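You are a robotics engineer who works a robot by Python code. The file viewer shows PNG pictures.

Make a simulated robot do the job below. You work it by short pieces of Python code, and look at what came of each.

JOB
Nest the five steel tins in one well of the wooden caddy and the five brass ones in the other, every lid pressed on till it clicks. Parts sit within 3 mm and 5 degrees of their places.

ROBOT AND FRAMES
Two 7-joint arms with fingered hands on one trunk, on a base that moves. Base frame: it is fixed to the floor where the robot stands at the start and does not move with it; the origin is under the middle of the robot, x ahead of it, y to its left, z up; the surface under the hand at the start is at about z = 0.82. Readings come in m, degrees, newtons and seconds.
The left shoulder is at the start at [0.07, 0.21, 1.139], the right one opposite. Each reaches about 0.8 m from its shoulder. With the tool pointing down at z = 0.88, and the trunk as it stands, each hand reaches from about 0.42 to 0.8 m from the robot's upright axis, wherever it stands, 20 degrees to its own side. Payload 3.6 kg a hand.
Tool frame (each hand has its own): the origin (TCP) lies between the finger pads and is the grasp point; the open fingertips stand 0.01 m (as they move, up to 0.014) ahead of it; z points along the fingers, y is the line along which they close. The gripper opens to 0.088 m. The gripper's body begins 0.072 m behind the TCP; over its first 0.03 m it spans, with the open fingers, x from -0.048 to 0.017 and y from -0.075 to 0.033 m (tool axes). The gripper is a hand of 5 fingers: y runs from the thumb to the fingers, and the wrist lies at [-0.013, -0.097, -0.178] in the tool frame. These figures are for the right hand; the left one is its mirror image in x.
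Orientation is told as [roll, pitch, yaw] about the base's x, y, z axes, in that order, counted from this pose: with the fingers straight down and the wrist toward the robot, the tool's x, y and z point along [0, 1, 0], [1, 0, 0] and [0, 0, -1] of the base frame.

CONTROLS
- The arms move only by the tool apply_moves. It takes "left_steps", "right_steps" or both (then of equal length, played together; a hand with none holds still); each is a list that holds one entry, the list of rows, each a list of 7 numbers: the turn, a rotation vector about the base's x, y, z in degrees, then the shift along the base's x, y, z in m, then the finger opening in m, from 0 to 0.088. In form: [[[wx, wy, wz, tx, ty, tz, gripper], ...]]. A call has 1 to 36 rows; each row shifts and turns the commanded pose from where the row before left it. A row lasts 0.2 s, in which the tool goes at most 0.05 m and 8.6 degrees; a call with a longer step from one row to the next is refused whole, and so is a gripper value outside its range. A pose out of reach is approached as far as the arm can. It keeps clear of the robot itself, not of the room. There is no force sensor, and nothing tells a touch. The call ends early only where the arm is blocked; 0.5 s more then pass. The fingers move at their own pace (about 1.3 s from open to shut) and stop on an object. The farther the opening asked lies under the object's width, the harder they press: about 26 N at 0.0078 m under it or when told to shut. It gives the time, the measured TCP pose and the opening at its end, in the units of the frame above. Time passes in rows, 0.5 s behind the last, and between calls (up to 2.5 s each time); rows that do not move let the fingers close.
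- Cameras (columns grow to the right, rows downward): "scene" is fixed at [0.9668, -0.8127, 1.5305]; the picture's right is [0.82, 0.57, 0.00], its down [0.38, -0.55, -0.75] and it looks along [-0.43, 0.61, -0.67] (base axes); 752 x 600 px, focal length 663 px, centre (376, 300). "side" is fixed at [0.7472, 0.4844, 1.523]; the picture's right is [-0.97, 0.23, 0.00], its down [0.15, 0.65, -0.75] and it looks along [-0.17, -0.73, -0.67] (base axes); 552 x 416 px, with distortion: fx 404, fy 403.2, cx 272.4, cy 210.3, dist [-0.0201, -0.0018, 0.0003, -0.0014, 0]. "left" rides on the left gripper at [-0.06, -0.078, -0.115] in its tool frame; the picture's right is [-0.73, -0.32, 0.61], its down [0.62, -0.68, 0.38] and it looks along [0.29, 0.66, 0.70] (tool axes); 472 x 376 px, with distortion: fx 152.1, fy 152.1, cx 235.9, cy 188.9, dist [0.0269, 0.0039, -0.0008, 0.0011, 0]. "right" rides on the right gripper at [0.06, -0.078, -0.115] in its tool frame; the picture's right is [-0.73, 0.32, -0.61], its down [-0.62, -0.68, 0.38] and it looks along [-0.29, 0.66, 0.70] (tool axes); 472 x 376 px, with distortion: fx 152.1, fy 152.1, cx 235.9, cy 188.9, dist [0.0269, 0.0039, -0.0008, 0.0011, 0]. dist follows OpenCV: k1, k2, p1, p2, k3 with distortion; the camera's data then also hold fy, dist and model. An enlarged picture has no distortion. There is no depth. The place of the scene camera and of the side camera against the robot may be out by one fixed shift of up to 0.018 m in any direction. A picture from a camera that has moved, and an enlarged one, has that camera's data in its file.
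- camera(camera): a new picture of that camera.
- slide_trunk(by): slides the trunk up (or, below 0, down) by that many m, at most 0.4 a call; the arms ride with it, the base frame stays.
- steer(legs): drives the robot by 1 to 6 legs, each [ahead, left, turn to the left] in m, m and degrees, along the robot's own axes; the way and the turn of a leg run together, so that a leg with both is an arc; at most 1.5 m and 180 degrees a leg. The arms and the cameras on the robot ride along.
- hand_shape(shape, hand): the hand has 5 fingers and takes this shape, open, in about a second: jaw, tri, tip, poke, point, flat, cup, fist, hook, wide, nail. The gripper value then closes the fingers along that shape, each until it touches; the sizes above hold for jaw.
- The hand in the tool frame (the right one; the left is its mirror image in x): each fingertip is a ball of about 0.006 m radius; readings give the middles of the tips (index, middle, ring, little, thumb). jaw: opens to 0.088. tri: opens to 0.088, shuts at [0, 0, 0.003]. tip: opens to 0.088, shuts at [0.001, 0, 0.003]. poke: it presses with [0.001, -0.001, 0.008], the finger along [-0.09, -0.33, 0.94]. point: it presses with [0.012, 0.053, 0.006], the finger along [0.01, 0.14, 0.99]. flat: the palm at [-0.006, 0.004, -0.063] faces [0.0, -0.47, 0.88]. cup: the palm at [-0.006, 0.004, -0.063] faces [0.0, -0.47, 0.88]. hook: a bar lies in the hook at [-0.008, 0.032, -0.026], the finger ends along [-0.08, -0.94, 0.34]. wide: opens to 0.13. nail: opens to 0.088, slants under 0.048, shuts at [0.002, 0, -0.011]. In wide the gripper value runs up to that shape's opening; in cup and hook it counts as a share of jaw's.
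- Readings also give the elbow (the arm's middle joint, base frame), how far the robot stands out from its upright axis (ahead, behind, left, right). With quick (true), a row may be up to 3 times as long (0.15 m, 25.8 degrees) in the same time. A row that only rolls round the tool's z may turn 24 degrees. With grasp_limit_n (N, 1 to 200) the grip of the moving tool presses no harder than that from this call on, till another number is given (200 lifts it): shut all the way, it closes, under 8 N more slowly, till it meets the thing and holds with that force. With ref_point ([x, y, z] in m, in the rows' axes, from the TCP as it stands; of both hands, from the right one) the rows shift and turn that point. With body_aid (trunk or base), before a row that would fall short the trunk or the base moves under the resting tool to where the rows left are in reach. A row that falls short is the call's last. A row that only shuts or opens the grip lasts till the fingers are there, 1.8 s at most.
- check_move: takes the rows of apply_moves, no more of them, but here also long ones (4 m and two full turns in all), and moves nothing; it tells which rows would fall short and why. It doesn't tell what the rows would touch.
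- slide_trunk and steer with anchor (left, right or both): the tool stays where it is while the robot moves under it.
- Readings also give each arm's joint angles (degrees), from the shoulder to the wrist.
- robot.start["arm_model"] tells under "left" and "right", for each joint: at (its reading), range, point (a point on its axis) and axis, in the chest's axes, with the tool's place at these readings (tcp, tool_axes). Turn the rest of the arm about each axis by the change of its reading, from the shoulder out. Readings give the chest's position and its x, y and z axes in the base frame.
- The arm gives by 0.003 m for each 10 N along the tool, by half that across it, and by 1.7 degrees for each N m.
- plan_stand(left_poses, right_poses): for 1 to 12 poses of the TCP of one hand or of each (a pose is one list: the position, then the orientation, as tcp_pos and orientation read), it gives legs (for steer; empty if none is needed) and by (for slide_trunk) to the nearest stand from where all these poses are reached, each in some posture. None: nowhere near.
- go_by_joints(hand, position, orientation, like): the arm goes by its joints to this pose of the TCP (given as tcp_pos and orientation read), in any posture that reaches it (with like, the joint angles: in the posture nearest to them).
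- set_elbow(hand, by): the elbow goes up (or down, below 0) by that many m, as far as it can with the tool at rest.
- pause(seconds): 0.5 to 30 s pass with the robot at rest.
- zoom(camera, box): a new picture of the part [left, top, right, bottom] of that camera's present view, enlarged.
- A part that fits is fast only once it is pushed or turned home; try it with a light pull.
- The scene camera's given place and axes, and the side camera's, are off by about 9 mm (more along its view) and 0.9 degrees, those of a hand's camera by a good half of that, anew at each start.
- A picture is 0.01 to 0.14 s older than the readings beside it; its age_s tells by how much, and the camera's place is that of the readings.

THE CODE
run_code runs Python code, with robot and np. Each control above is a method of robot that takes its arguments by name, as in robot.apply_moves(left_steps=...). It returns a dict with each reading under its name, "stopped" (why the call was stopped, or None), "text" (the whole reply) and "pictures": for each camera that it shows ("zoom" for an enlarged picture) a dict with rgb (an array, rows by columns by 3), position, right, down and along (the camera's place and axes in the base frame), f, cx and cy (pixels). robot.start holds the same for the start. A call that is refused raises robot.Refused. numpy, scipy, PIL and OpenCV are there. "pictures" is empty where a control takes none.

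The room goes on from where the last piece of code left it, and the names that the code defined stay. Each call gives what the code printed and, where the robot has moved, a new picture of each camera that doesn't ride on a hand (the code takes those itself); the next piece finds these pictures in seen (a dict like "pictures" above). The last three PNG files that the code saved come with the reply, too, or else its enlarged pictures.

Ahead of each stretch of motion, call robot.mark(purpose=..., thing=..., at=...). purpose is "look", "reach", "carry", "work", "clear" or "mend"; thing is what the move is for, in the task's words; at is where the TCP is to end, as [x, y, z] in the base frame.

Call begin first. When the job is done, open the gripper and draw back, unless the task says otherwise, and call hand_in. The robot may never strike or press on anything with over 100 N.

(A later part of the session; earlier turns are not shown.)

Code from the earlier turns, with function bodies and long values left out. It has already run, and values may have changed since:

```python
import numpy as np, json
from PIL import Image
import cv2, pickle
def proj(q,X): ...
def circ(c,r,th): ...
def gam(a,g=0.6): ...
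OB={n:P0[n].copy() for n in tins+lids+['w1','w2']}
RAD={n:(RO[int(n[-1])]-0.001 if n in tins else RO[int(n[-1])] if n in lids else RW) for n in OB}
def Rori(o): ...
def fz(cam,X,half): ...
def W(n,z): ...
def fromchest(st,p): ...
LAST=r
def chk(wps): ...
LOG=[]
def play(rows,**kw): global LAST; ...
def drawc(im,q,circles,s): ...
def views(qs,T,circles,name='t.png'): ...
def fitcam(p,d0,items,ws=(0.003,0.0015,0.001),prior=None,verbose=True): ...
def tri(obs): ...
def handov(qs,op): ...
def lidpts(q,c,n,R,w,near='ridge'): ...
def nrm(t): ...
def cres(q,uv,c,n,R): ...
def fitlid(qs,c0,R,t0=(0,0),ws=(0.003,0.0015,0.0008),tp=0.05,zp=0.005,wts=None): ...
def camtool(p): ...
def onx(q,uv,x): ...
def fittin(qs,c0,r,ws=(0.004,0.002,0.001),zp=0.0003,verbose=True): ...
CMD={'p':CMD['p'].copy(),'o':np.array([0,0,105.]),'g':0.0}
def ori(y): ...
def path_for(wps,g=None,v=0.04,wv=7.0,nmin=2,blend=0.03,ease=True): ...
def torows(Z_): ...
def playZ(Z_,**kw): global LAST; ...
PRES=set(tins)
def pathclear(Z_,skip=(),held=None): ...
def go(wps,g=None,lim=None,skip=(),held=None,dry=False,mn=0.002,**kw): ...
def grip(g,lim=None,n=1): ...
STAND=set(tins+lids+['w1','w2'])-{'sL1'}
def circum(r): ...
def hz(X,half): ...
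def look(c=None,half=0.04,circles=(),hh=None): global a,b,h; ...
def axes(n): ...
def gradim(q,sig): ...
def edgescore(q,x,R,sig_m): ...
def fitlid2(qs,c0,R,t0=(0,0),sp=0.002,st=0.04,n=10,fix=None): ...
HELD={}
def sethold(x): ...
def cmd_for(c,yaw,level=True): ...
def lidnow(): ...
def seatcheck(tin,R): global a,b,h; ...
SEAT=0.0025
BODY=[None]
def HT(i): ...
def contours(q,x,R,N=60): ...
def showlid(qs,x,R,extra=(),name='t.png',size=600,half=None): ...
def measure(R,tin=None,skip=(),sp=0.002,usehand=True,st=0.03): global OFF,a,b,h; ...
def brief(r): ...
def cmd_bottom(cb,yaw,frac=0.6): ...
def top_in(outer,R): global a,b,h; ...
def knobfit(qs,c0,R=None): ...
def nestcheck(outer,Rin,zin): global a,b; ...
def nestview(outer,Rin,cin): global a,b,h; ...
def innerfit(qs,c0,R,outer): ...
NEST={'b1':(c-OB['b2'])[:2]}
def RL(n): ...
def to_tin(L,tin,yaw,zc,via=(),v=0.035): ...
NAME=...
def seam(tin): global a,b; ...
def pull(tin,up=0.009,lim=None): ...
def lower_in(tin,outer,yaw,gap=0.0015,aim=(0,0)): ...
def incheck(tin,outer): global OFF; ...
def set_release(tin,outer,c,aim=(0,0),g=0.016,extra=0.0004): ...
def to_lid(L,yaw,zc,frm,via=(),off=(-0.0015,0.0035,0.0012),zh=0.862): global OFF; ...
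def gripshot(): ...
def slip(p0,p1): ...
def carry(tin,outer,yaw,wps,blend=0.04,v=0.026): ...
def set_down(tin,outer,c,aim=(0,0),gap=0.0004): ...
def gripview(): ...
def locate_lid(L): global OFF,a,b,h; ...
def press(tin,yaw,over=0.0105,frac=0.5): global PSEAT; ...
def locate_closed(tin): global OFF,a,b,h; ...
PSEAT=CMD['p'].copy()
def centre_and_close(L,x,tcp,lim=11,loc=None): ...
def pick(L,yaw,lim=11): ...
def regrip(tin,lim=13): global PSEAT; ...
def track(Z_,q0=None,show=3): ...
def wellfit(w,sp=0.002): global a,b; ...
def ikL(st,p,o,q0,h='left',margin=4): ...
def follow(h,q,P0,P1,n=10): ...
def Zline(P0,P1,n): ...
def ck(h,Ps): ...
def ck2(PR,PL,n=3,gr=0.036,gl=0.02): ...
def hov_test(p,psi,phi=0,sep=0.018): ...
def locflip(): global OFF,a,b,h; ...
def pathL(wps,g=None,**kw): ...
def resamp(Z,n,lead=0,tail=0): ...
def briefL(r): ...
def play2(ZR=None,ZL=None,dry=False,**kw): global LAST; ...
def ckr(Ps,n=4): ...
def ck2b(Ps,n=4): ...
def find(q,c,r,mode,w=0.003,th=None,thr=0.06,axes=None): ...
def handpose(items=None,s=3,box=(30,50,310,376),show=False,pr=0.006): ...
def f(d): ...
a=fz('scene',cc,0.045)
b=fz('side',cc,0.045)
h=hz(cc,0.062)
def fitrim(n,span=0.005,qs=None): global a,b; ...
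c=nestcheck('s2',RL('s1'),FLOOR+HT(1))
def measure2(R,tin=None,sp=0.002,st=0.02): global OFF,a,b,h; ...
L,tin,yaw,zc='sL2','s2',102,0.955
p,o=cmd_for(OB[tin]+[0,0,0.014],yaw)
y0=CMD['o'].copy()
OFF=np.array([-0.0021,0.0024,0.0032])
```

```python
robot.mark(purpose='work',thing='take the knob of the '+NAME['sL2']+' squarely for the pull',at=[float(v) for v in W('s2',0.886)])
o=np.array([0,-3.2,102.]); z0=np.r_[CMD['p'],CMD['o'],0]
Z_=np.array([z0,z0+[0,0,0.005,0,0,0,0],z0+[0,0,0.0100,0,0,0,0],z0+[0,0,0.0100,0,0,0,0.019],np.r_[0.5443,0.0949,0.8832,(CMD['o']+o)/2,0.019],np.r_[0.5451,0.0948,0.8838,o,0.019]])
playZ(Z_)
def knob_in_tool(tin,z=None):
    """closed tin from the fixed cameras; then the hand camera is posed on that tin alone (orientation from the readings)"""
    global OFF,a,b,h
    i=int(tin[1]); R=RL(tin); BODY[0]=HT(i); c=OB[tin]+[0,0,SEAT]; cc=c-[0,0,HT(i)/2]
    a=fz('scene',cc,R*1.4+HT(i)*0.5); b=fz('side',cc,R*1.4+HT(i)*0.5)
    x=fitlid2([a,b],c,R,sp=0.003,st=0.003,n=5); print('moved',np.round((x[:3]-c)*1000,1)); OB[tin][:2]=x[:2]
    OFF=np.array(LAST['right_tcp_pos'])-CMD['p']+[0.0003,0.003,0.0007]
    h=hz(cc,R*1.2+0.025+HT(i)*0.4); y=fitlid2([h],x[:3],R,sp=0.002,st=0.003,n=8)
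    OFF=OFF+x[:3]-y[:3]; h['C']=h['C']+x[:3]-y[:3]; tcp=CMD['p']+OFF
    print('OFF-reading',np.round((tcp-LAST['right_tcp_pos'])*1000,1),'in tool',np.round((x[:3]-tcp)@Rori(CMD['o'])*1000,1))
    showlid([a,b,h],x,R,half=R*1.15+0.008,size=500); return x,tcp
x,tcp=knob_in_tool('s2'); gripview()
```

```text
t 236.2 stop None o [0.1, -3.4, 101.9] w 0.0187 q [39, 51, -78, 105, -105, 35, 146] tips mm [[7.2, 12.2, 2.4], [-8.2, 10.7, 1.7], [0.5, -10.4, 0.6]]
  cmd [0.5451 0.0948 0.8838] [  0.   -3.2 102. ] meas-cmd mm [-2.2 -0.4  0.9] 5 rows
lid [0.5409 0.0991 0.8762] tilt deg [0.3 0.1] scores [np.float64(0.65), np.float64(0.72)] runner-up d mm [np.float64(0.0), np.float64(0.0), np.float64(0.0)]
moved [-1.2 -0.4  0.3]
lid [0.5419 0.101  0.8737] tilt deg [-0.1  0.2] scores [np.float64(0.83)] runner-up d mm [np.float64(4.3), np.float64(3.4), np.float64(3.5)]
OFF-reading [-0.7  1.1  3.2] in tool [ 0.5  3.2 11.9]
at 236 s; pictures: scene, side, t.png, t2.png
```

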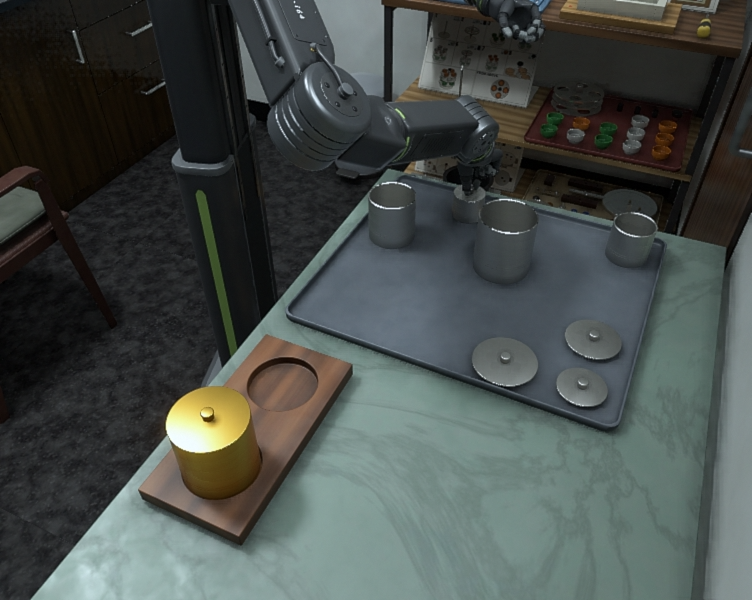

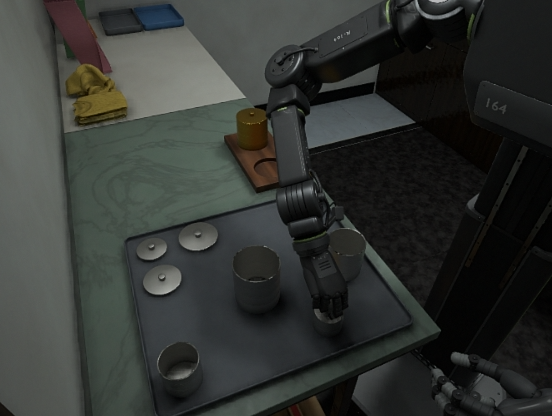

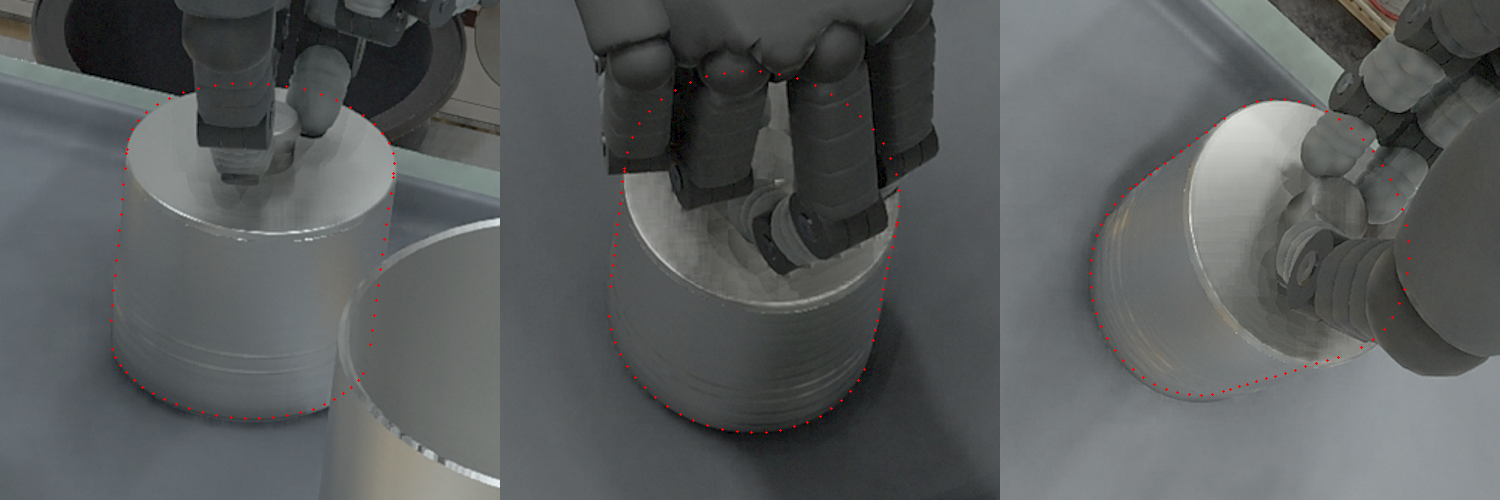

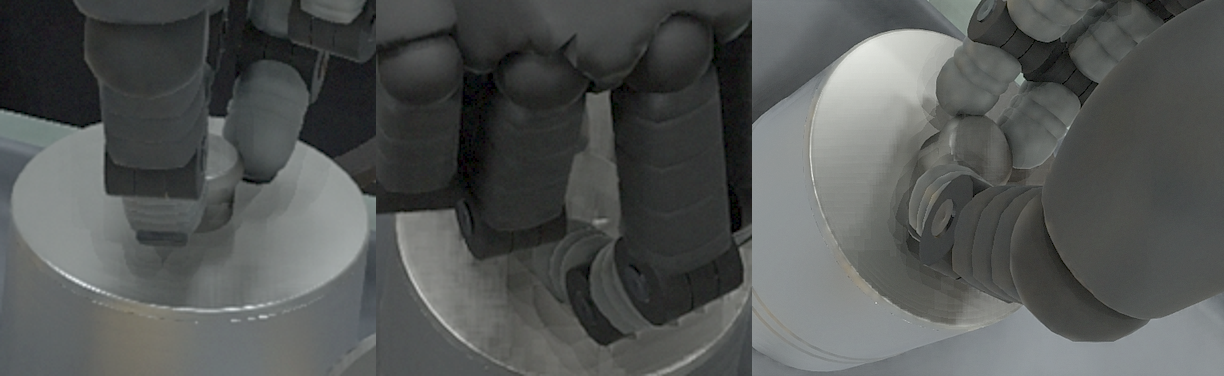

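```python
print(circum(LAST)); grip(0.0,lim=11); print(circum(LAST))
def pull2(tin,up=0.009,lim=None,c=(0,0.0015,0.0100)):
    global OFF
    robot.mark(purpose='work',thing='light pull on the '+NAME[tin[0]+'L'+tin[1]],at=[float(v) for v in PSEAT+[0,0,up]])
    playZ(path_for([(PSEAT+[0,0,up],CMD['o'])],v=0.005),**({} if lim is None else dict(grasp_limit_n=lim))); cc=circum(LAST); print(cc)
    BODY[0]=HT(int(tin[1])); HELD['c']=np.array([cc[0][0]*0.0007,0.0015,c[2]]); HELD['n']=Rori(CMD['o']).T@np.array([0,0,1.])
    OFF=np.array(LAST['right_tcp_pos'])-CMD['p']+TR
    x=measure2(RL(tin),None); print('lifted mm',round((x[2]-OB[tin][2]-SEAT)*1000,1),'true-reading',np.round((OFF+CMD['p']-LAST['right_tcp_pos'])*1000,1)); return x
TR=np.array([0.0003,0.003,0.0007]); PSEAT=CMD['p'].copy(); x=pull2('s2',0.008)
```

```text
(array([0.4, 1.9]), np.float64(12.3))
t 238.1 stop None o [0.0, -3.4, 101.9] w 0.0123 q [39, 51, -78, 105, -105, 35, 146] tips mm [[7.0, 2.0, 2.6], [-6.6, 13.4, 1.4], [1.2, -8.9, 1.0]]
  cmd [0.5451 0.0948 0.8838] [  0.   -3.2 102. ] meas-cmd mm [-1.7  0.6  0.3] 1 rows
(array([-5.1,  1.4]), np.float64(12.1))
t 239.6 stop None o [0.1, -3.4, 101.9] w 0.0072 q [40, 52, -77, 106, -106, 36, 146] tips mm [[7.6, -1.0, 1.7], [-8.2, 11.7, 2.1], [0.1, -8.9, 1.9]]
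  cmd [0.5451 0.0948 0.8918] [  0.   -3.2 102. ] meas-cmd mm [-0.7  0.3  1.2] 4 rows
(array([-3.2,  1.7]), np.float64(11.1))
lid [0.5474 0.0995 0.8809] tilt deg [1.7 1.4] scores [np.float64(0.82), np.float64(0.83)] runner-up d mm [np.float64(0.1), np.float64(0.4), np.float64(1.1)]
OFF [ 0.5  2.2 -1. ]
lifted mm 5.0 true-reading [ 1.2  1.9 -2.2]
at 240 s; pictures: scene, side, t.png
```

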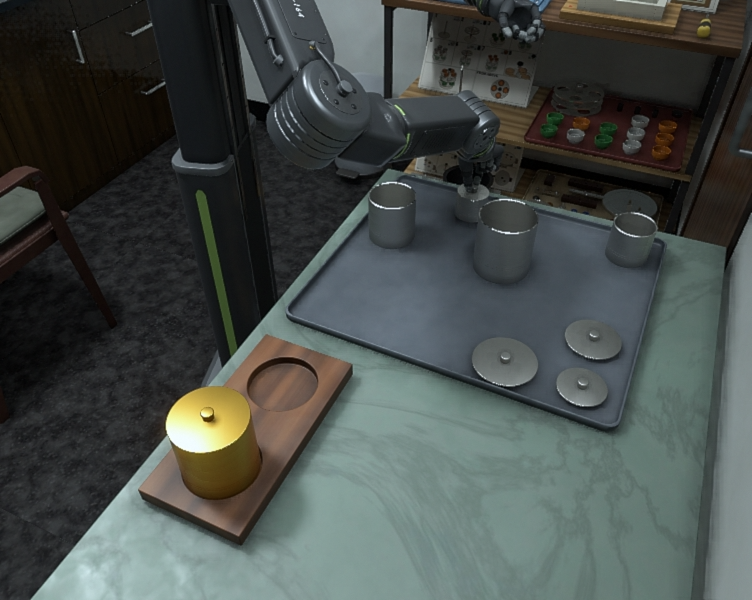

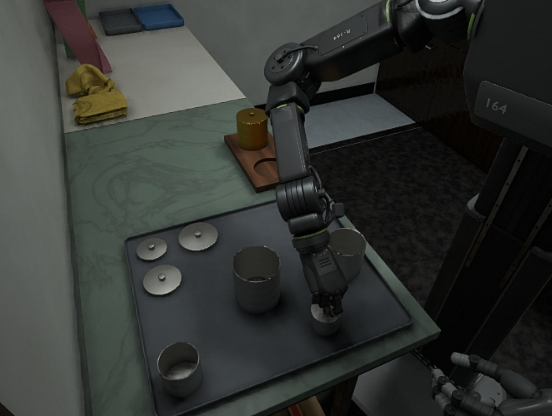

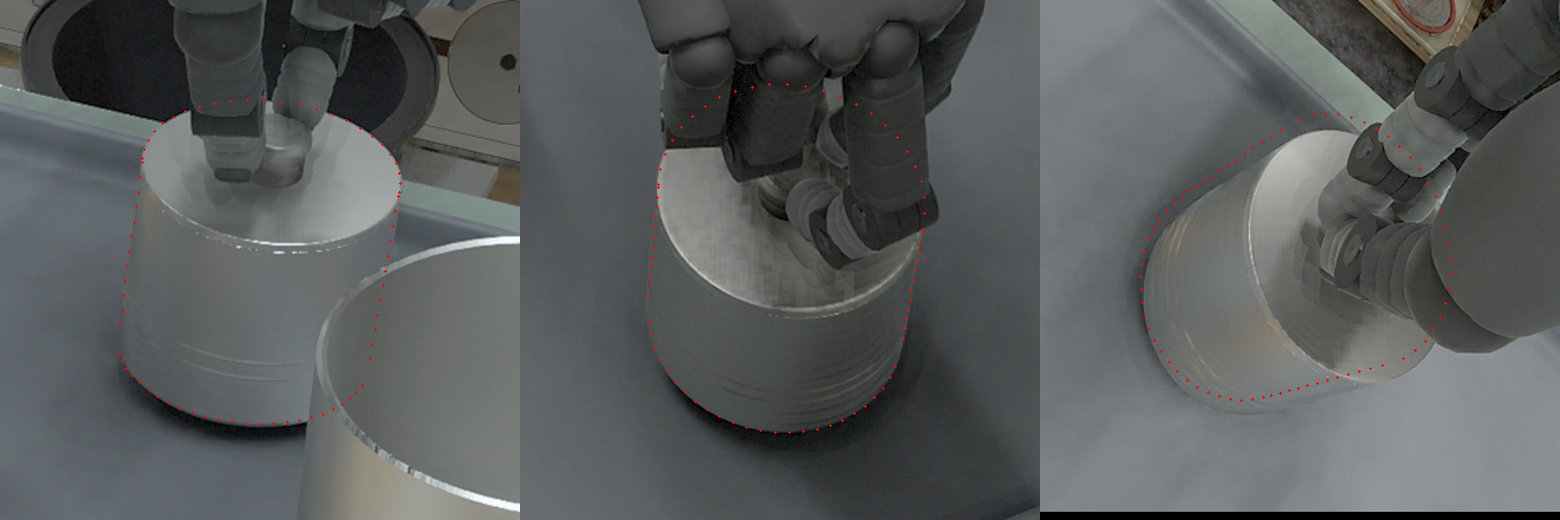

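```python
prev=None
for c_,r_ in LOG:
    if 'right_fingertips' not in r_: continue
    if c_['g']==0 and prev is not None and prev[0]['g']>0:
        print(r_['time'],'yaw',round(c_['o'][2]),'pit',round(c_['o'][1],1),'g0',prev[0]['g'],'pre',(np.array(prev[1]['right_fingertips'])[[0,1,4]]*1000).round(1).tolist(),'post',(np.array(r_['right_fingertips'])[[0,1,4]]*1000).round(1).tolist(),circum(r_),r_['right_width'],'dz',round((r_['right_tcp_pos'][2]-c_['p'][2])*1000,1))
    prev=(c_,r_)
gripview()
```

```text
Traceback (most recent call last):
  File "code138", line 5, in <module>
    print(r_['time'],'yaw',round(c_['o'][2]),'pit',round(c_['o'][1],1),'g0',prev[0]['g'],'pre',(np.array(prev[1]['right_fingertips'])[[0,1,4]]*1000).round(1).tolist(),'post',(np.array(r_['right_fingertips'])[[0,1,4]]*1000).round(1).tolist(),circum(r_),r_['right_width'],'dz',round((r_['right_tcp_pos'][2]-c_['p'][2])*1000,1))
                                 ~~^^^^^
KeyError: 'o'
at 240 s; pictures: none, as the robot has not moved
```

```python
prev=None
for c_,r_ in LOG:
    if 'right_fingertips' not in r_: continue
    if c_['g']==0 and prev is not None and prev[0]['g']>0:
        print(r_['time'],r_['right_orientation'],'g0',prev[0]['g'],'pre',(np.array(prev[1]['right_fingertips'])[[0,1,4]]*1000).round(1).tolist(),'post',(np.array(r_['right_fingertips'])[[0,1,4]]*1000).round(1).tolist(),circum(r_)[0],r_['right_width'],'dz',round((r_['right_tcp_pos'][2]-c_['p'][2])*1000,1))
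    prev=(c_,r_)
gripview()
```

```text
16.0 [0.0, 0.0, 104.7] g0 0.03 pre [[7.1, 20.8, 3.5], [-7.9, 21.1, 2.7], [-0.2, -21.9, 1.6]] post [[8.5, 7.0, 2.6], [-9.3, 4.8, 3.4], [0.2, -9.8, 0.7]] [0.3 0.6] 0.007 dz -0.3
24.2 [0.1, -4.0, 90.2] g0 0.026 pre [[7.6, 19.0, 3.3], [-6.6, 19.3, 3.2], [0.1, -20.6, 3.6]] post [[8.0, 9.1, 4.0], [-6.8, 10.5, 3.9], [-0.2, -12.4, 2.9]] [-0.3 -0. ] 0.006 dz 1.4
53.2 [0.1, -2.3, 104.9] g0 0.016 pre [[7.6, 14.1, 3.4], [-7.0, 13.7, 3.0], [-0.1, -13.9, 2.7]] post [[7.6, 9.2, 3.5], [-7.2, 9.4, 3.0], [-0.7, -9.6, 1.9]] [0.1 1.3] 0.0079 dz 1.4
61.1 [0.1, -2.7, 100.1] g0 0.024 pre [[7.1, 18.3, 3.4], [-6.8, 18.4, 3.0], [0.6, -18.6, 2.9]] post [[7.0, 8.5, 3.7], [-6.8, 10.2, 3.0], [-0.8, -10.2, 1.9]] [-0.9  0.8] 0.0066 dz -0.3
83.0 [0.0, -2.5, 54.8] g0 0.022 pre [[8.1, 17.3, 3.7], [-7.0, 17.4, 3.1], [0.1, -16.9, 1.8]] post [[7.3, 10.5, 3.3], [-7.6, 11.1, 3.1], [-0.3, -11.0, 2.6]] [-0.5  1.2] 0.0098 dz 0.2
106.3 [0.2, -2.2, 95.0] g0 0.022 pre [[6.7, 17.4, 2.8], [-7.4, 16.5, 3.1], [-0.9, -17.1, 2.7]] post [[7.7, 6.6, 4.3], [-8.2, 13.1, 3.8], [-0.9, -14.6, 3.7]] [-4.6 -0.8] 0.0059 dz 1.8
111.8 [0.2, -2.6, 95.1] g0 0.02 pre [[7.2, 15.6, 3.0], [-6.7, 16.3, 2.9], [-0.1, -17.0, 2.8]] post [[6.4, 8.2, 3.3], [-6.2, 11.4, 2.9], [0.1, -9.9, 2.2]] [-2.1  1. ] 0.0084 dz -0.4
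130.6 [-0.6, -3.3, 79.9] g0 0.015 pre [[7.2, 13.1, 3.0], [-7.3, 13.3, 3.4], [1.7, -12.1, 2.2]] post [[7.2, 7.8, 2.8], [-6.5, 9.6, 3.9], [1.5, -10.9, 2.1]] [-0.8  0. ] 0.0075 dz -0.2
148.2 [0.0, -3.2, 99.9] g0 0.017 pre [[6.8, 13.9, 3.0], [-7.3, 14.7, 3.7], [-1.8, -15.0, 2.0]] post [[7.9, 9.1, 3.8], [-7.2, 12.5, 3.5], [-1.6, -10.9, 4.2]] [-1.8  1.4] 0.0021 dz 1.2
161.9 [0.0, -3.4, 80.1] g0 0.016 pre [[7.0, 14.1, 4.3], [-7.4, 14.3, 3.1], [0.3, -14.7, 3.0]] post [[6.9, 8.6, 4.2], [-7.1, 10.3, 2.5], [-0.2, -10.7, 1.8]] [-1.2  0.6] 0.0082 dz 0.1
183.2 [0.1, -0.9, -40.1] g0 0.052 pre [[7.6, 31.7, 3.0], [-7.3, 30.5, 2.5], [0.1, -31.6, 2.2]] post [[7.8, 24.6, 2.8], [-7.5, 25.6, 2.7], [-0.3, -26.6, 1.7]] [-1.5 -0.2] 0.0385 dz 0.3
201.1 [0.2, -3.4, 91.6] g0 0.021 pre [[7.3, 15.6, 2.2], [-7.6, 16.3, 3.1], [0.1, -16.7, 1.6]] post [[7.6, 10.3, 4.3], [-7.8, 13.2, 3.3], [-0.6, -10.9, 2.7]] [-2.   1.8] 0.0073 dz 1.2
218.3 [0.3, -5.0, 105.0] g0 0.0135 pre [[6.5, 10.8, 3.0], [-6.3, 17.0, 3.7], [-1.6, -13.0, 2.0]] post [[7.3, 7.1, 3.2], [-6.0, 13.7, 3.3], [-0.3, -8.9, 1.7]] [-3.3  2.4] 0.0097 dz 0.7
228.3 [0.0, -3.2, 100.0] g0 0.017 pre [[7.0, 13.5, 3.0], [-6.4, 15.2, 2.6], [0.4, -16.5, 4.0]] post [[8.5, 6.0, 2.4], [-8.2, 10.4, 4.1], [-0.3, -9.8, 2.9]] [-1.7  1.3] 0.0032 dz 2.9
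238.1 [0.0, -3.4, 101.9] g0 0.019 pre [[7.2, 12.2, 2.4], [-8.2, 10.7, 1.7], [0.5, -10.4, 0.6]] post [[7.0, 2.0, 2.6], [-6.6, 13.4, 1.4], [1.2, -8.9, 1.0]] [-5.1  1.4] 0.0123 dz 0.3
at 240 s; pictures: t2.png
```

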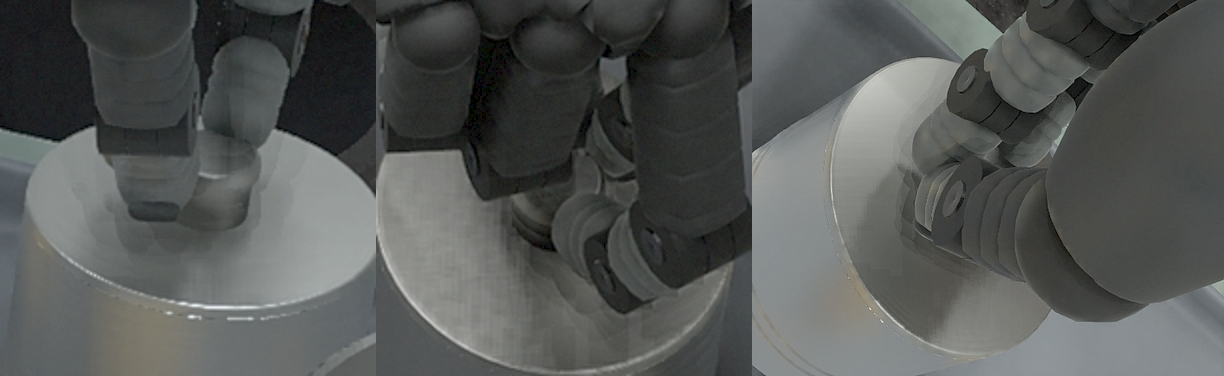

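```python
robot.mark(purpose='mend',thing='grip the knob of the '+NAME['s2']+' anew',at=[0.546,0.097,0.886])
KN=np.array([0.0004,0.0012,0.0105]); o=np.array([0,-3.2,102.]); TR=np.array([0.0003,0.0027,0.0011])
foot=x[:3]-HT(2)*nrm(x[3:]); OB['s2'][:2]=foot[:2]
Z1=path_for([(CMD['p']+[-0.0008,-0.0007,-0.0047],CMD['o'])],v=0.002); Zr=np.array([Z1[-1]]*2); Zr[1,6]=0.022
p=np.r_[foot[:2],0.8759]-Rori(o)@KN-np.array([-0.0015,0.0028,0.0021])
Z2=np.array([Zr[-1]+(np.r_[p,o,0.022]-Zr[-1])*k for k in (0.5,1.0)]); print(np.round((p-Z1[-1,:3])*1000,1))
playZ(np.vstack([Z1,Zr,Z2]))
x,tcp=knob_in_tool('s2'); print('by reading',np.round((x[:3]-LAST['right_tcp_pos']-TR)@Rori(CMD['o'])*1000,1)); gripview()
```

```text
[ 4.  -0.2 -2.9]
t 243.2 stop None o [0.1, -3.4, 101.9] w 0.0226 q [39, 51, -77, 104, -104, 35, 144] tips mm [[7.8, 17.7, 4.0], [-7.1, 17.2, 2.9], [0.3, -18.0, 2.0]]
  cmd [0.5483 0.0939 0.8842] [  0.   -3.2 102. ] meas-cmd mm [-1.8  0.5  0.9] 9 rows
lid [0.5466 0.0979 0.8763] tilt deg [ 0.2 -0.1] scores [np.float64(0.57), np.float64(0.68)] runner-up d mm [np.float64(0.1), np.float64(1.8), np.float64(2.7)]
moved [ 0.6 -0.5  0.4]
lid [0.5476 0.0995 0.8754] tilt deg [ 0.1 -0.2] scores [np.float64(0.8)] runner-up d mm [np.float64(0.9), np.float64(2.7), np.float64(2.3)]
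OFF-reading [-0.7  1.4  1.6] in tool [-1.2  1.3 10.5]
by reading [0.  0.2 9.9]
at 243 s; pictures: scene, side, t.png, t2.png
```

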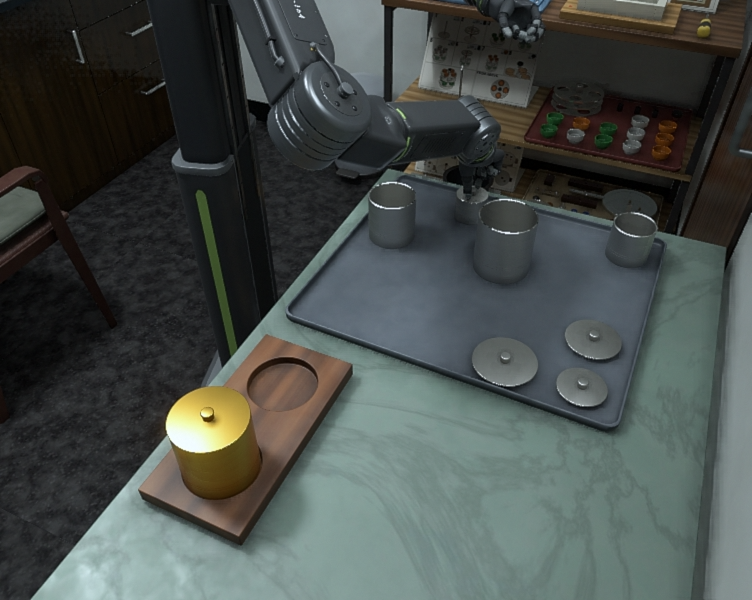

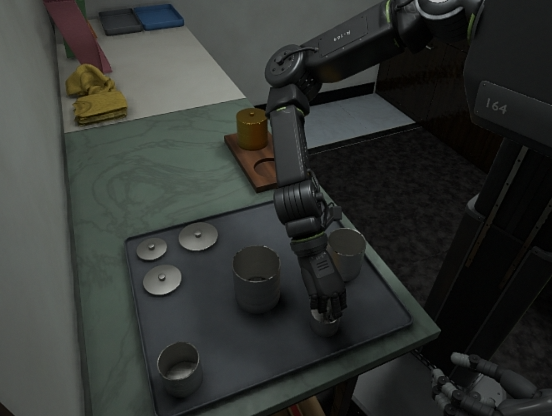

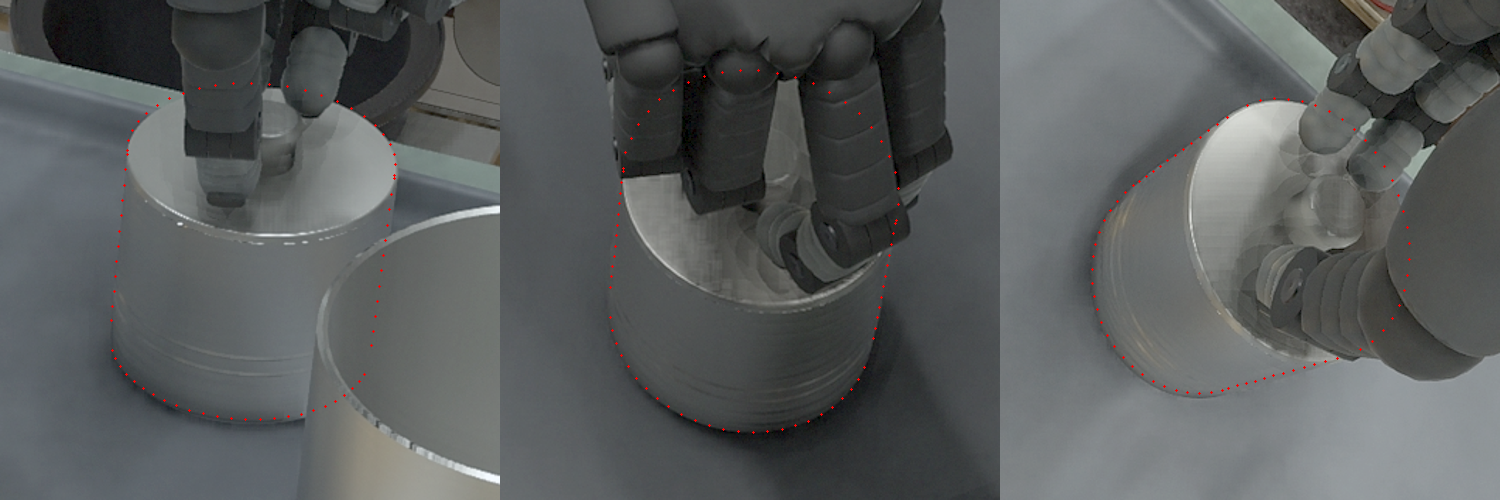

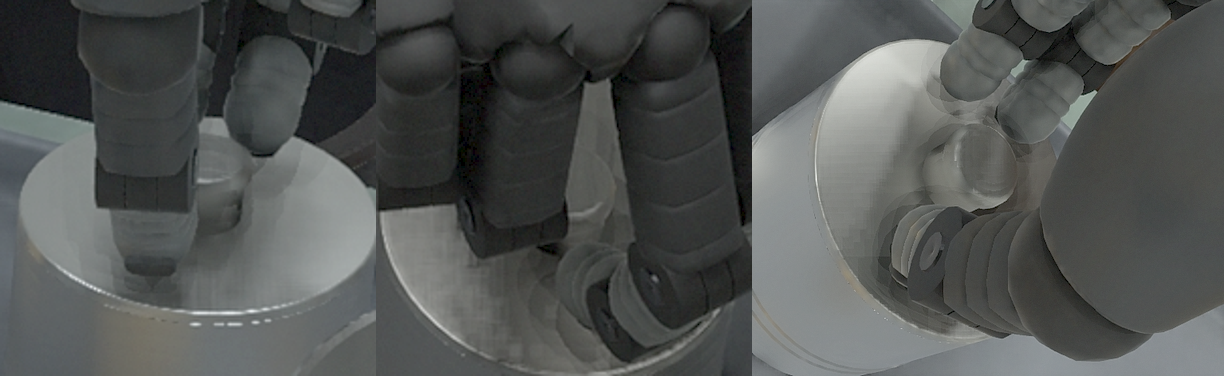

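```python
def knobview(c,name='t.png'):
    G=gripshot(); q=camtool(G); s=2; im=np.array(Image.fromarray(gam(q['rgb'],0.55)).resize((944,752),Image.BICUBIC)); th=np.linspace(0,2*np.pi,40)
    for X,col in ((circ(np.array(c)-[0,0,0.0100],0.007,th),(255,0,0)),(circ(np.array(c),0.0062,th),(0,255,0))):
        for u in proj(q,X)*s: cv2.circle(im,(int(u[0]),int(u[1])),1,col,-1)
    for X in np.array(LAST['right_fingertips'])[[0,1,4]]:
        u=proj(q,X)*s; cv2.circle(im,(int(u[0]),int(u[1])),int(0.006*q['f']*s/np.linalg.norm(X-q['C'])),(0,120,255),1)
    Image.fromarray(im[100:620,150:720]).resize((1026,936),Image.BICUBIC).save(name); return q
q=knobview([-0.0012,0.0013,0.0105])
```

```text
at 243 s; pictures: t.png
```

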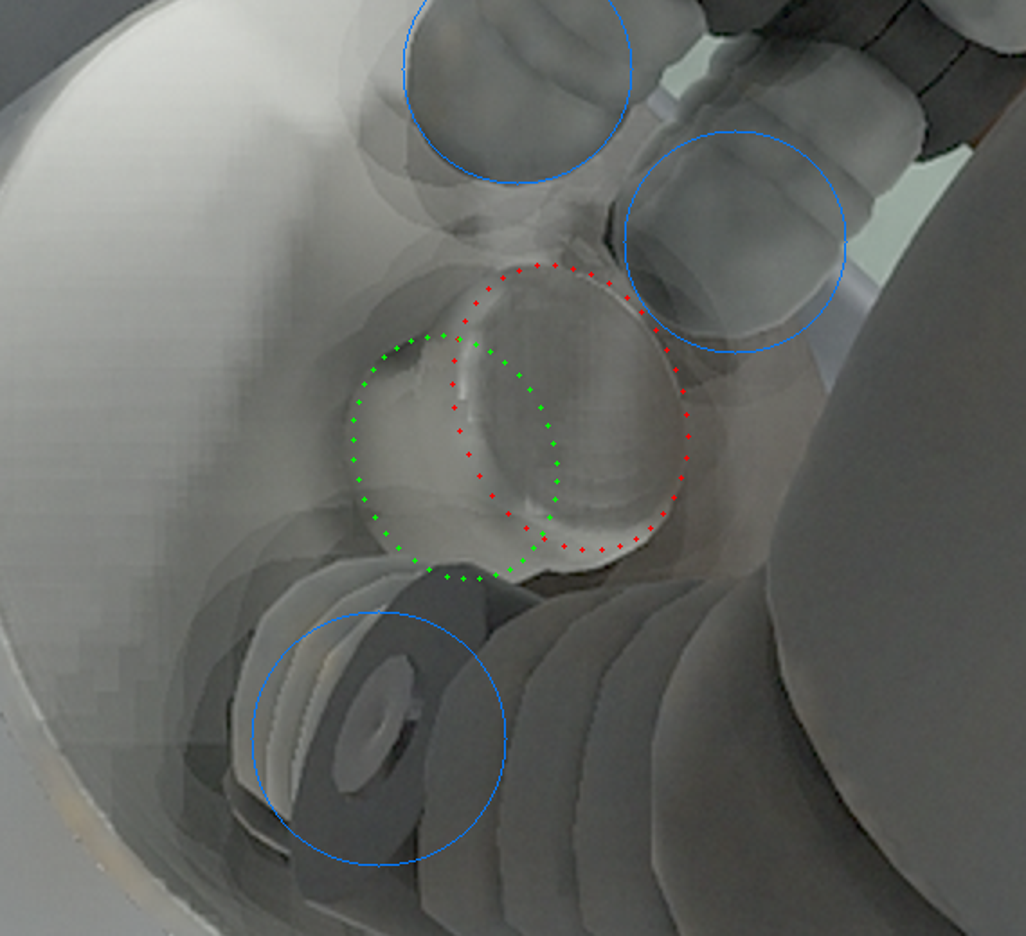

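```python
def knobtool(z,c0=(0,0.001),show=True):
    """knob's place in the tool from the hand camera, for a known depth z of the lid's top"""
    G=gripshot(); q=camtool(G); gx,gy=gradim(q,1.2); n=Rori(CMD['o']).T@np.array([0,0,1.]); ex=np.cross([0,1,0],n); ex/=np.linalg.norm(ex); ey=np.cross(n,ex)
    return q
R_=Rori(CMD['o']); playZ(path_for([(CMD['p']+R_@np.array([-0.0014,0,0]),CMD['o'])],v=0.003))
x,tcp=knob_in_tool('s2'); e=(x[:3]-tcp)@R_; print('by reading',np.round((x[:3]-LAST['right_tcp_pos']-TR)@R_*1000,1)); q=knobview(e)
```

```text
t 244.2 stop None o [0.1, -3.4, 101.8] w 0.0211 q [40, 51, -77, 104, -104, 35, 144] tips mm [[7.8, 17.7, 4.0], [-7.1, 17.2, 2.9], [0.8, -17.1, 2.3]]
  cmd [0.5497 0.0942 0.8842] [  0.   -3.2 102. ] meas-cmd mm [-1.1  0.9  1. ] 2 rows
lid [0.5466 0.098  0.8762] tilt deg [0.2 0.3] scores [np.float64(0.59), np.float64(0.66)] runner-up d mm [np.float64(0.0), np.float64(1.3), np.float64(1.3)]
moved [0.  0.2 0.2]
lid [0.5484 0.101  0.8738] tilt deg [-0.3  0.2] scores [np.float64(0.8)] runner-up d mm [np.float64(3.6), np.float64(3.7), np.float64(3.6)]
OFF-reading [-1.5  0.1  3. ] in tool [-0.1  2.2 12.2]
by reading [ 2.2  0.1 10.2]
at 244 s; pictures: scene, side, t.png
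```

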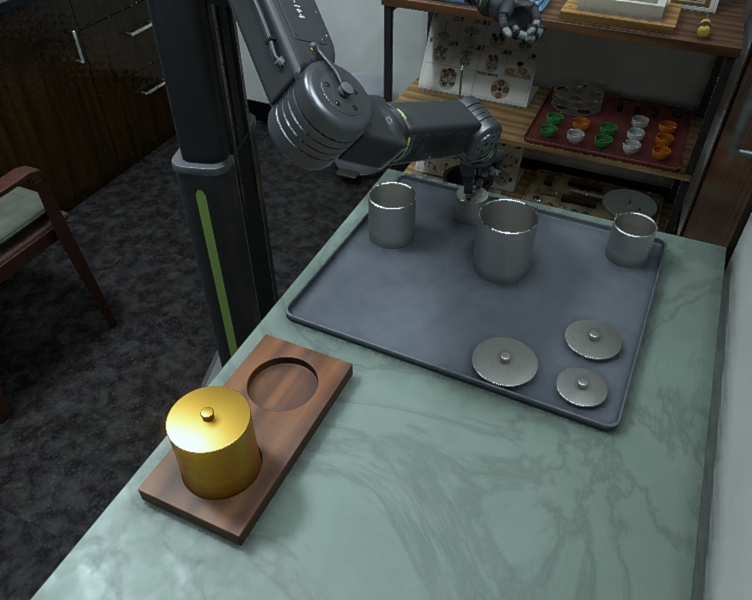

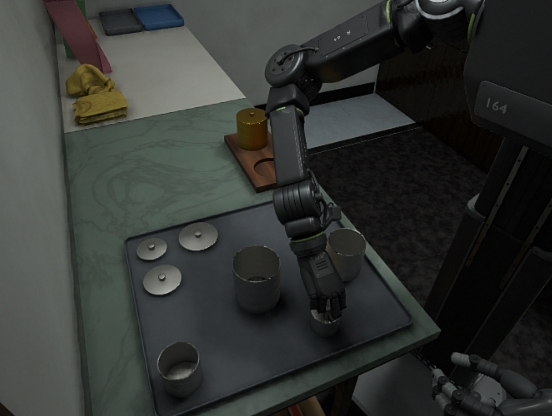

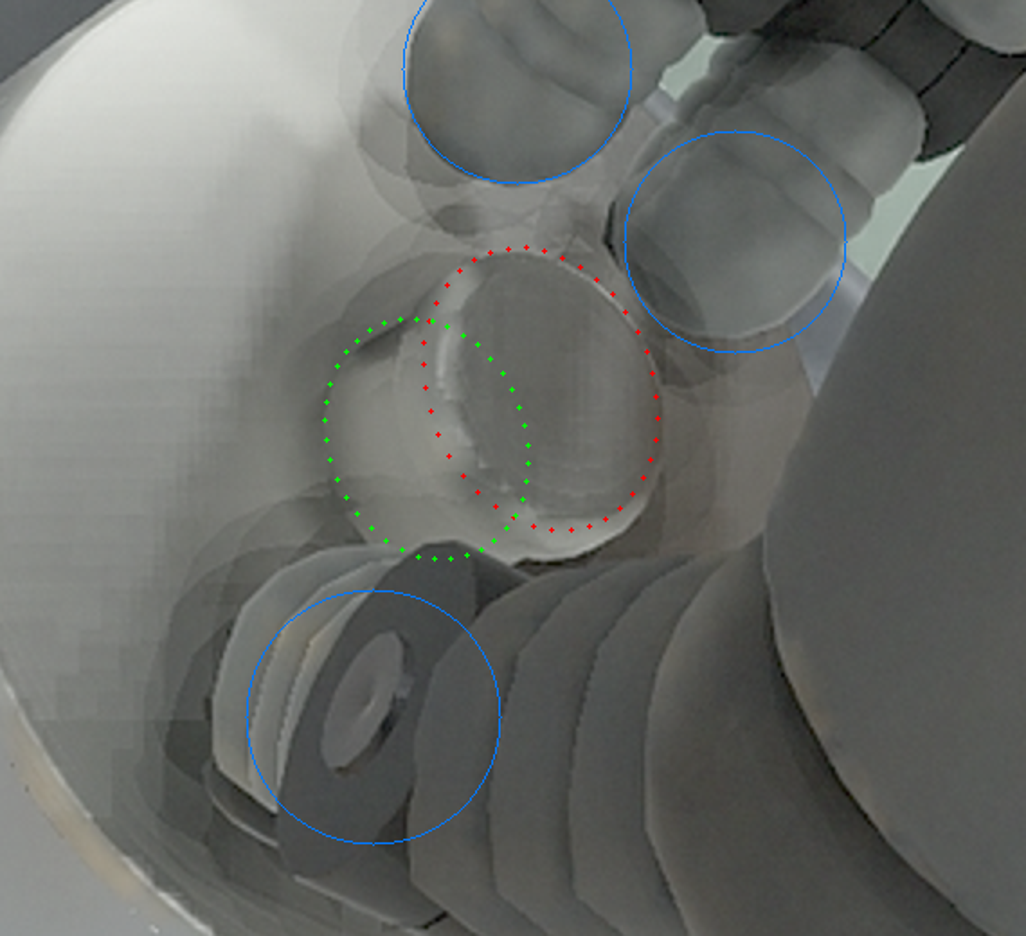

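```python
Z_=path_for([(CMD['p']+[-0.0002,0,0.0007],[0,-2.7,102])],v=0.003); Zr=np.array([Z_[-1]]*2); Zr[1,6]=0
playZ(np.vstack([Z_,Zr]),grasp_limit_n=11); print(circum(LAST)); gripview()
```

```text
t 246.2 stop None o [-0.2, -2.9, 102.0] w 0.0081 q [40, 51, -77, 105, -105, 36, 145] tips mm [[6.8, 8.6, 3.2], [-8.7, 9.4, 3.2], [0.2, -10.5, 1.7]]
  cmd [0.5495 0.0942 0.8849] [  0.   -2.7 102. ] meas-cmd mm [-1.9 -1.5  0.6] 4 rows
(array([-1.4,  0.7]), np.float64(11.3))
at 246 s; pictures: scene, side, t2.png
```

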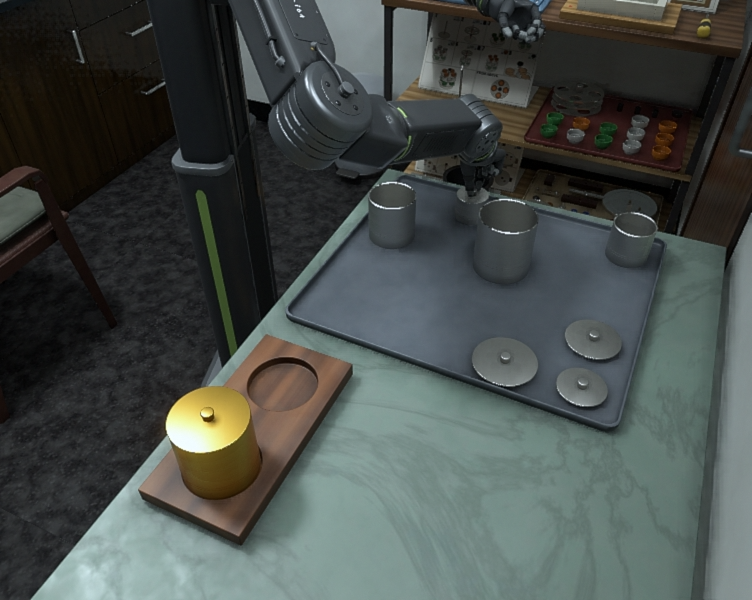

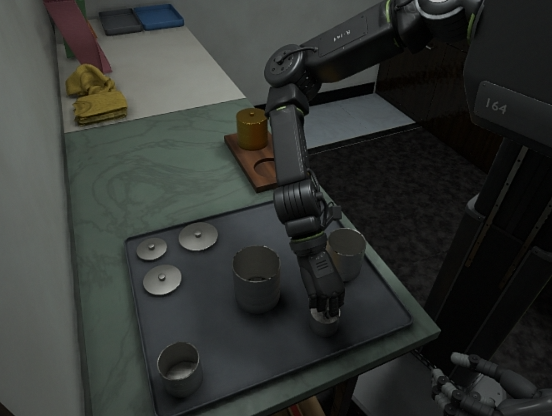

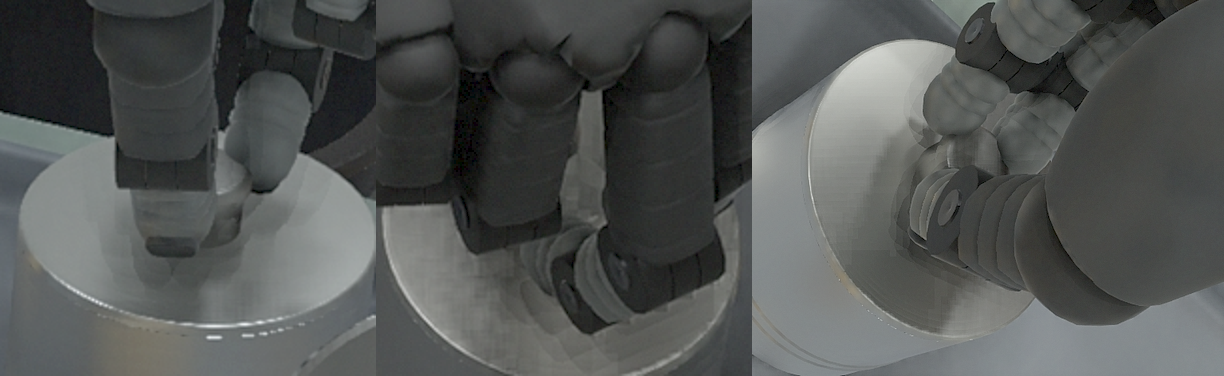

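```python
def carry2(tin,outer,yaw,wps,blend=0.04,v=0.026,wv=5.0,hover=0.008):
    i=int(tin[1]); STAND.discard(tin); PRES.discard(tin)
    p,o=cmd_for(OB[outer]+[0,0,HT(i)+hover],yaw)
    robot.mark(purpose='carry',thing=NAME[tin]+' into the '+(NAME.get(outer) or 'well'),at=[float(v_) for v_ in p-[0,0,HT(i)+0.02]])
    w=[(np.array(q,float),y) for q,y in wps(CMD['p'],p,o)]
    go(w+[(p,o)],blend=blend,held=(RL(tin),HT(i)+0.0115),v=v,wv=wv)
    print(circum(LAST)); assert LAST['right_width']>0.002,'lost'
    return measure2(RL(tin),outer,sp=0.003,st=0.03)
BODY[0]=HT(2); HELD['c']=np.array([-0.0006,0.001,0.0106]); HELD['n']=Rori(CMD['o']).T@np.array([0,0,1.]); OFF=np.array([-0.003,0.003,0.0015])
x=carry2('s2','s3',45,lambda s,p,o:[(np.r_[s[:2],0.94],CMD['o']),([0.66,0.125,0.968],(CMD['o']+o)/2),(np.r_[p[:2],0.97],o)],blend=0.035,v=0.026)
```

```text
clear (np.float64(0.0548), 's3', array([0.818 , 0.1382, 0.9557])) (np.float64(0.007), 's3', array([0.818 , 0.1382, 0.9557]))
t 249.9 stop None o [0.1, -2.7, 44.7] w 0.0071 q [38, 17, -22, 68, -148, 60, 173] tips mm [[7.0, 7.4, 2.9], [-7.3, 10.0, 2.8], [-1.1, -10.4, 2.1]]
  cmd [0.818  0.1382 0.9557] [-0.  -2.7 45. ] meas-cmd mm [-5.2 -1.1  0.9] 16 rows
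(array([-1.6,  0.6]), np.float64(11.0))
lid [0.8143 0.1383 0.9463] tilt deg [2.2 0.9] scores [np.float64(0.91), np.float64(0.73)] runner-up d mm [np.float64(0.3), np.float64(5.8), np.float64(7.4)]
OFF [-5.1 -0.5  1.1]
top - tin mm [-2.1 -3.5 54.4] bottom - tin [-4.  -4.2  7.7]
at 250 s; pictures: scene, side, t.png
```

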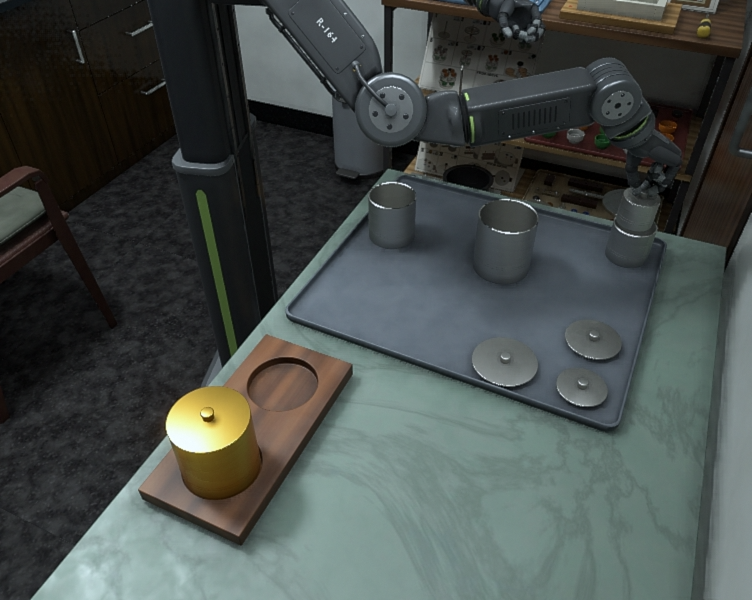

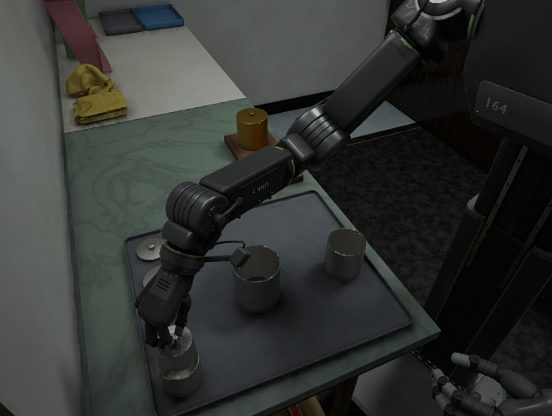

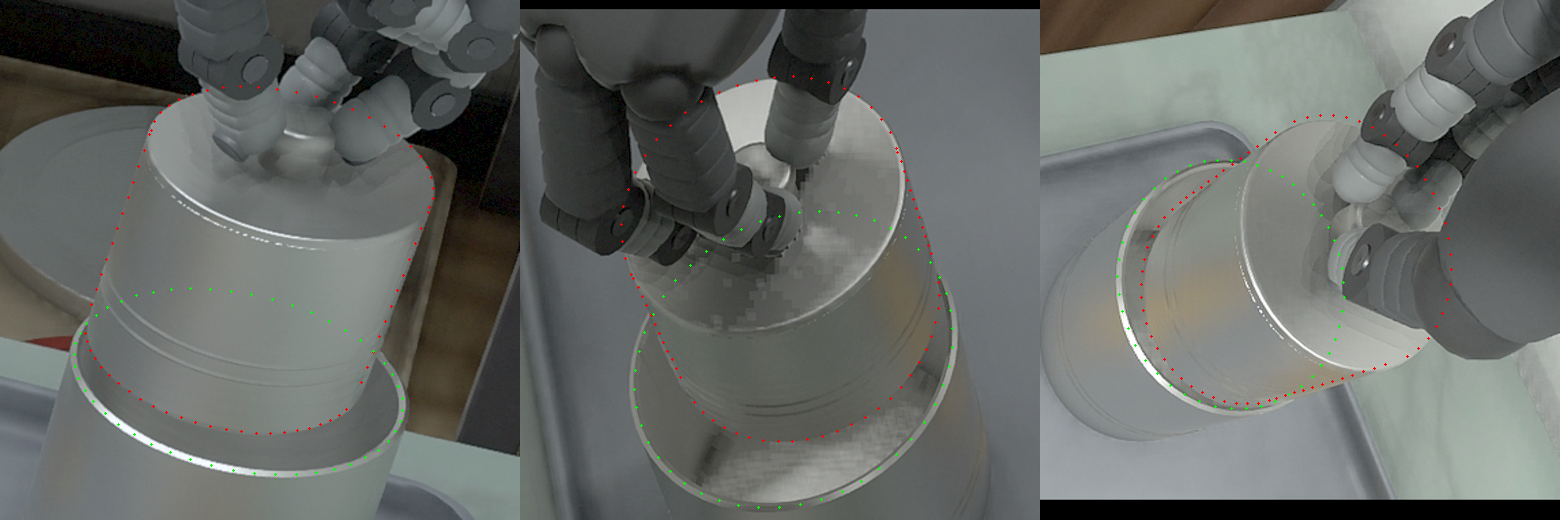

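```python
OFF=OFF+[0.0007,0.0004,0]
p,o=cmd_bottom(OB['s3']+[0,0,0.0035],50,frac=0.8)
go([(p,o)],v=0.004,wv=2.0,skip=['s3']); print(circum(LAST))
x=measure2(RL('s2'),'s3',sp=0.002,st=0.02)
```

```text
clear (np.float64(0.1346), 's5', array([0.818 , 0.1382, 0.9557])) 
t 251.4 stop None o [-0.6, -4.8, 50.0] w 0.0061 q [38, 18, -23, 66, -143, 56, 165] tips mm [[7.0, 7.4, 2.9], [-7.3, 10.0, 2.8], [-1.1, -10.4, 2.1]]
  cmd [0.8195 0.1412 0.9515] [-0.755  -4.4627 50.    ] meas-cmd mm [-2.   0.1  1.8] 5 rows
(array([-1.6,  0.6]), np.float64(11.0))
lid [0.8171 0.143  0.942 ] tilt deg [-0.4  0.4] scores [np.float64(0.98), np.float64(0.75)] runner-up d mm [np.float64(0.2), np.float64(0.1), np.float64(0.1)]
OFF [-4.2  0.9  0.9]
top - tin mm [ 0.6  1.2 50.1] bottom - tin [0.9 0.8 3.3]
at 251 s; pictures: scene, side, t.png
```

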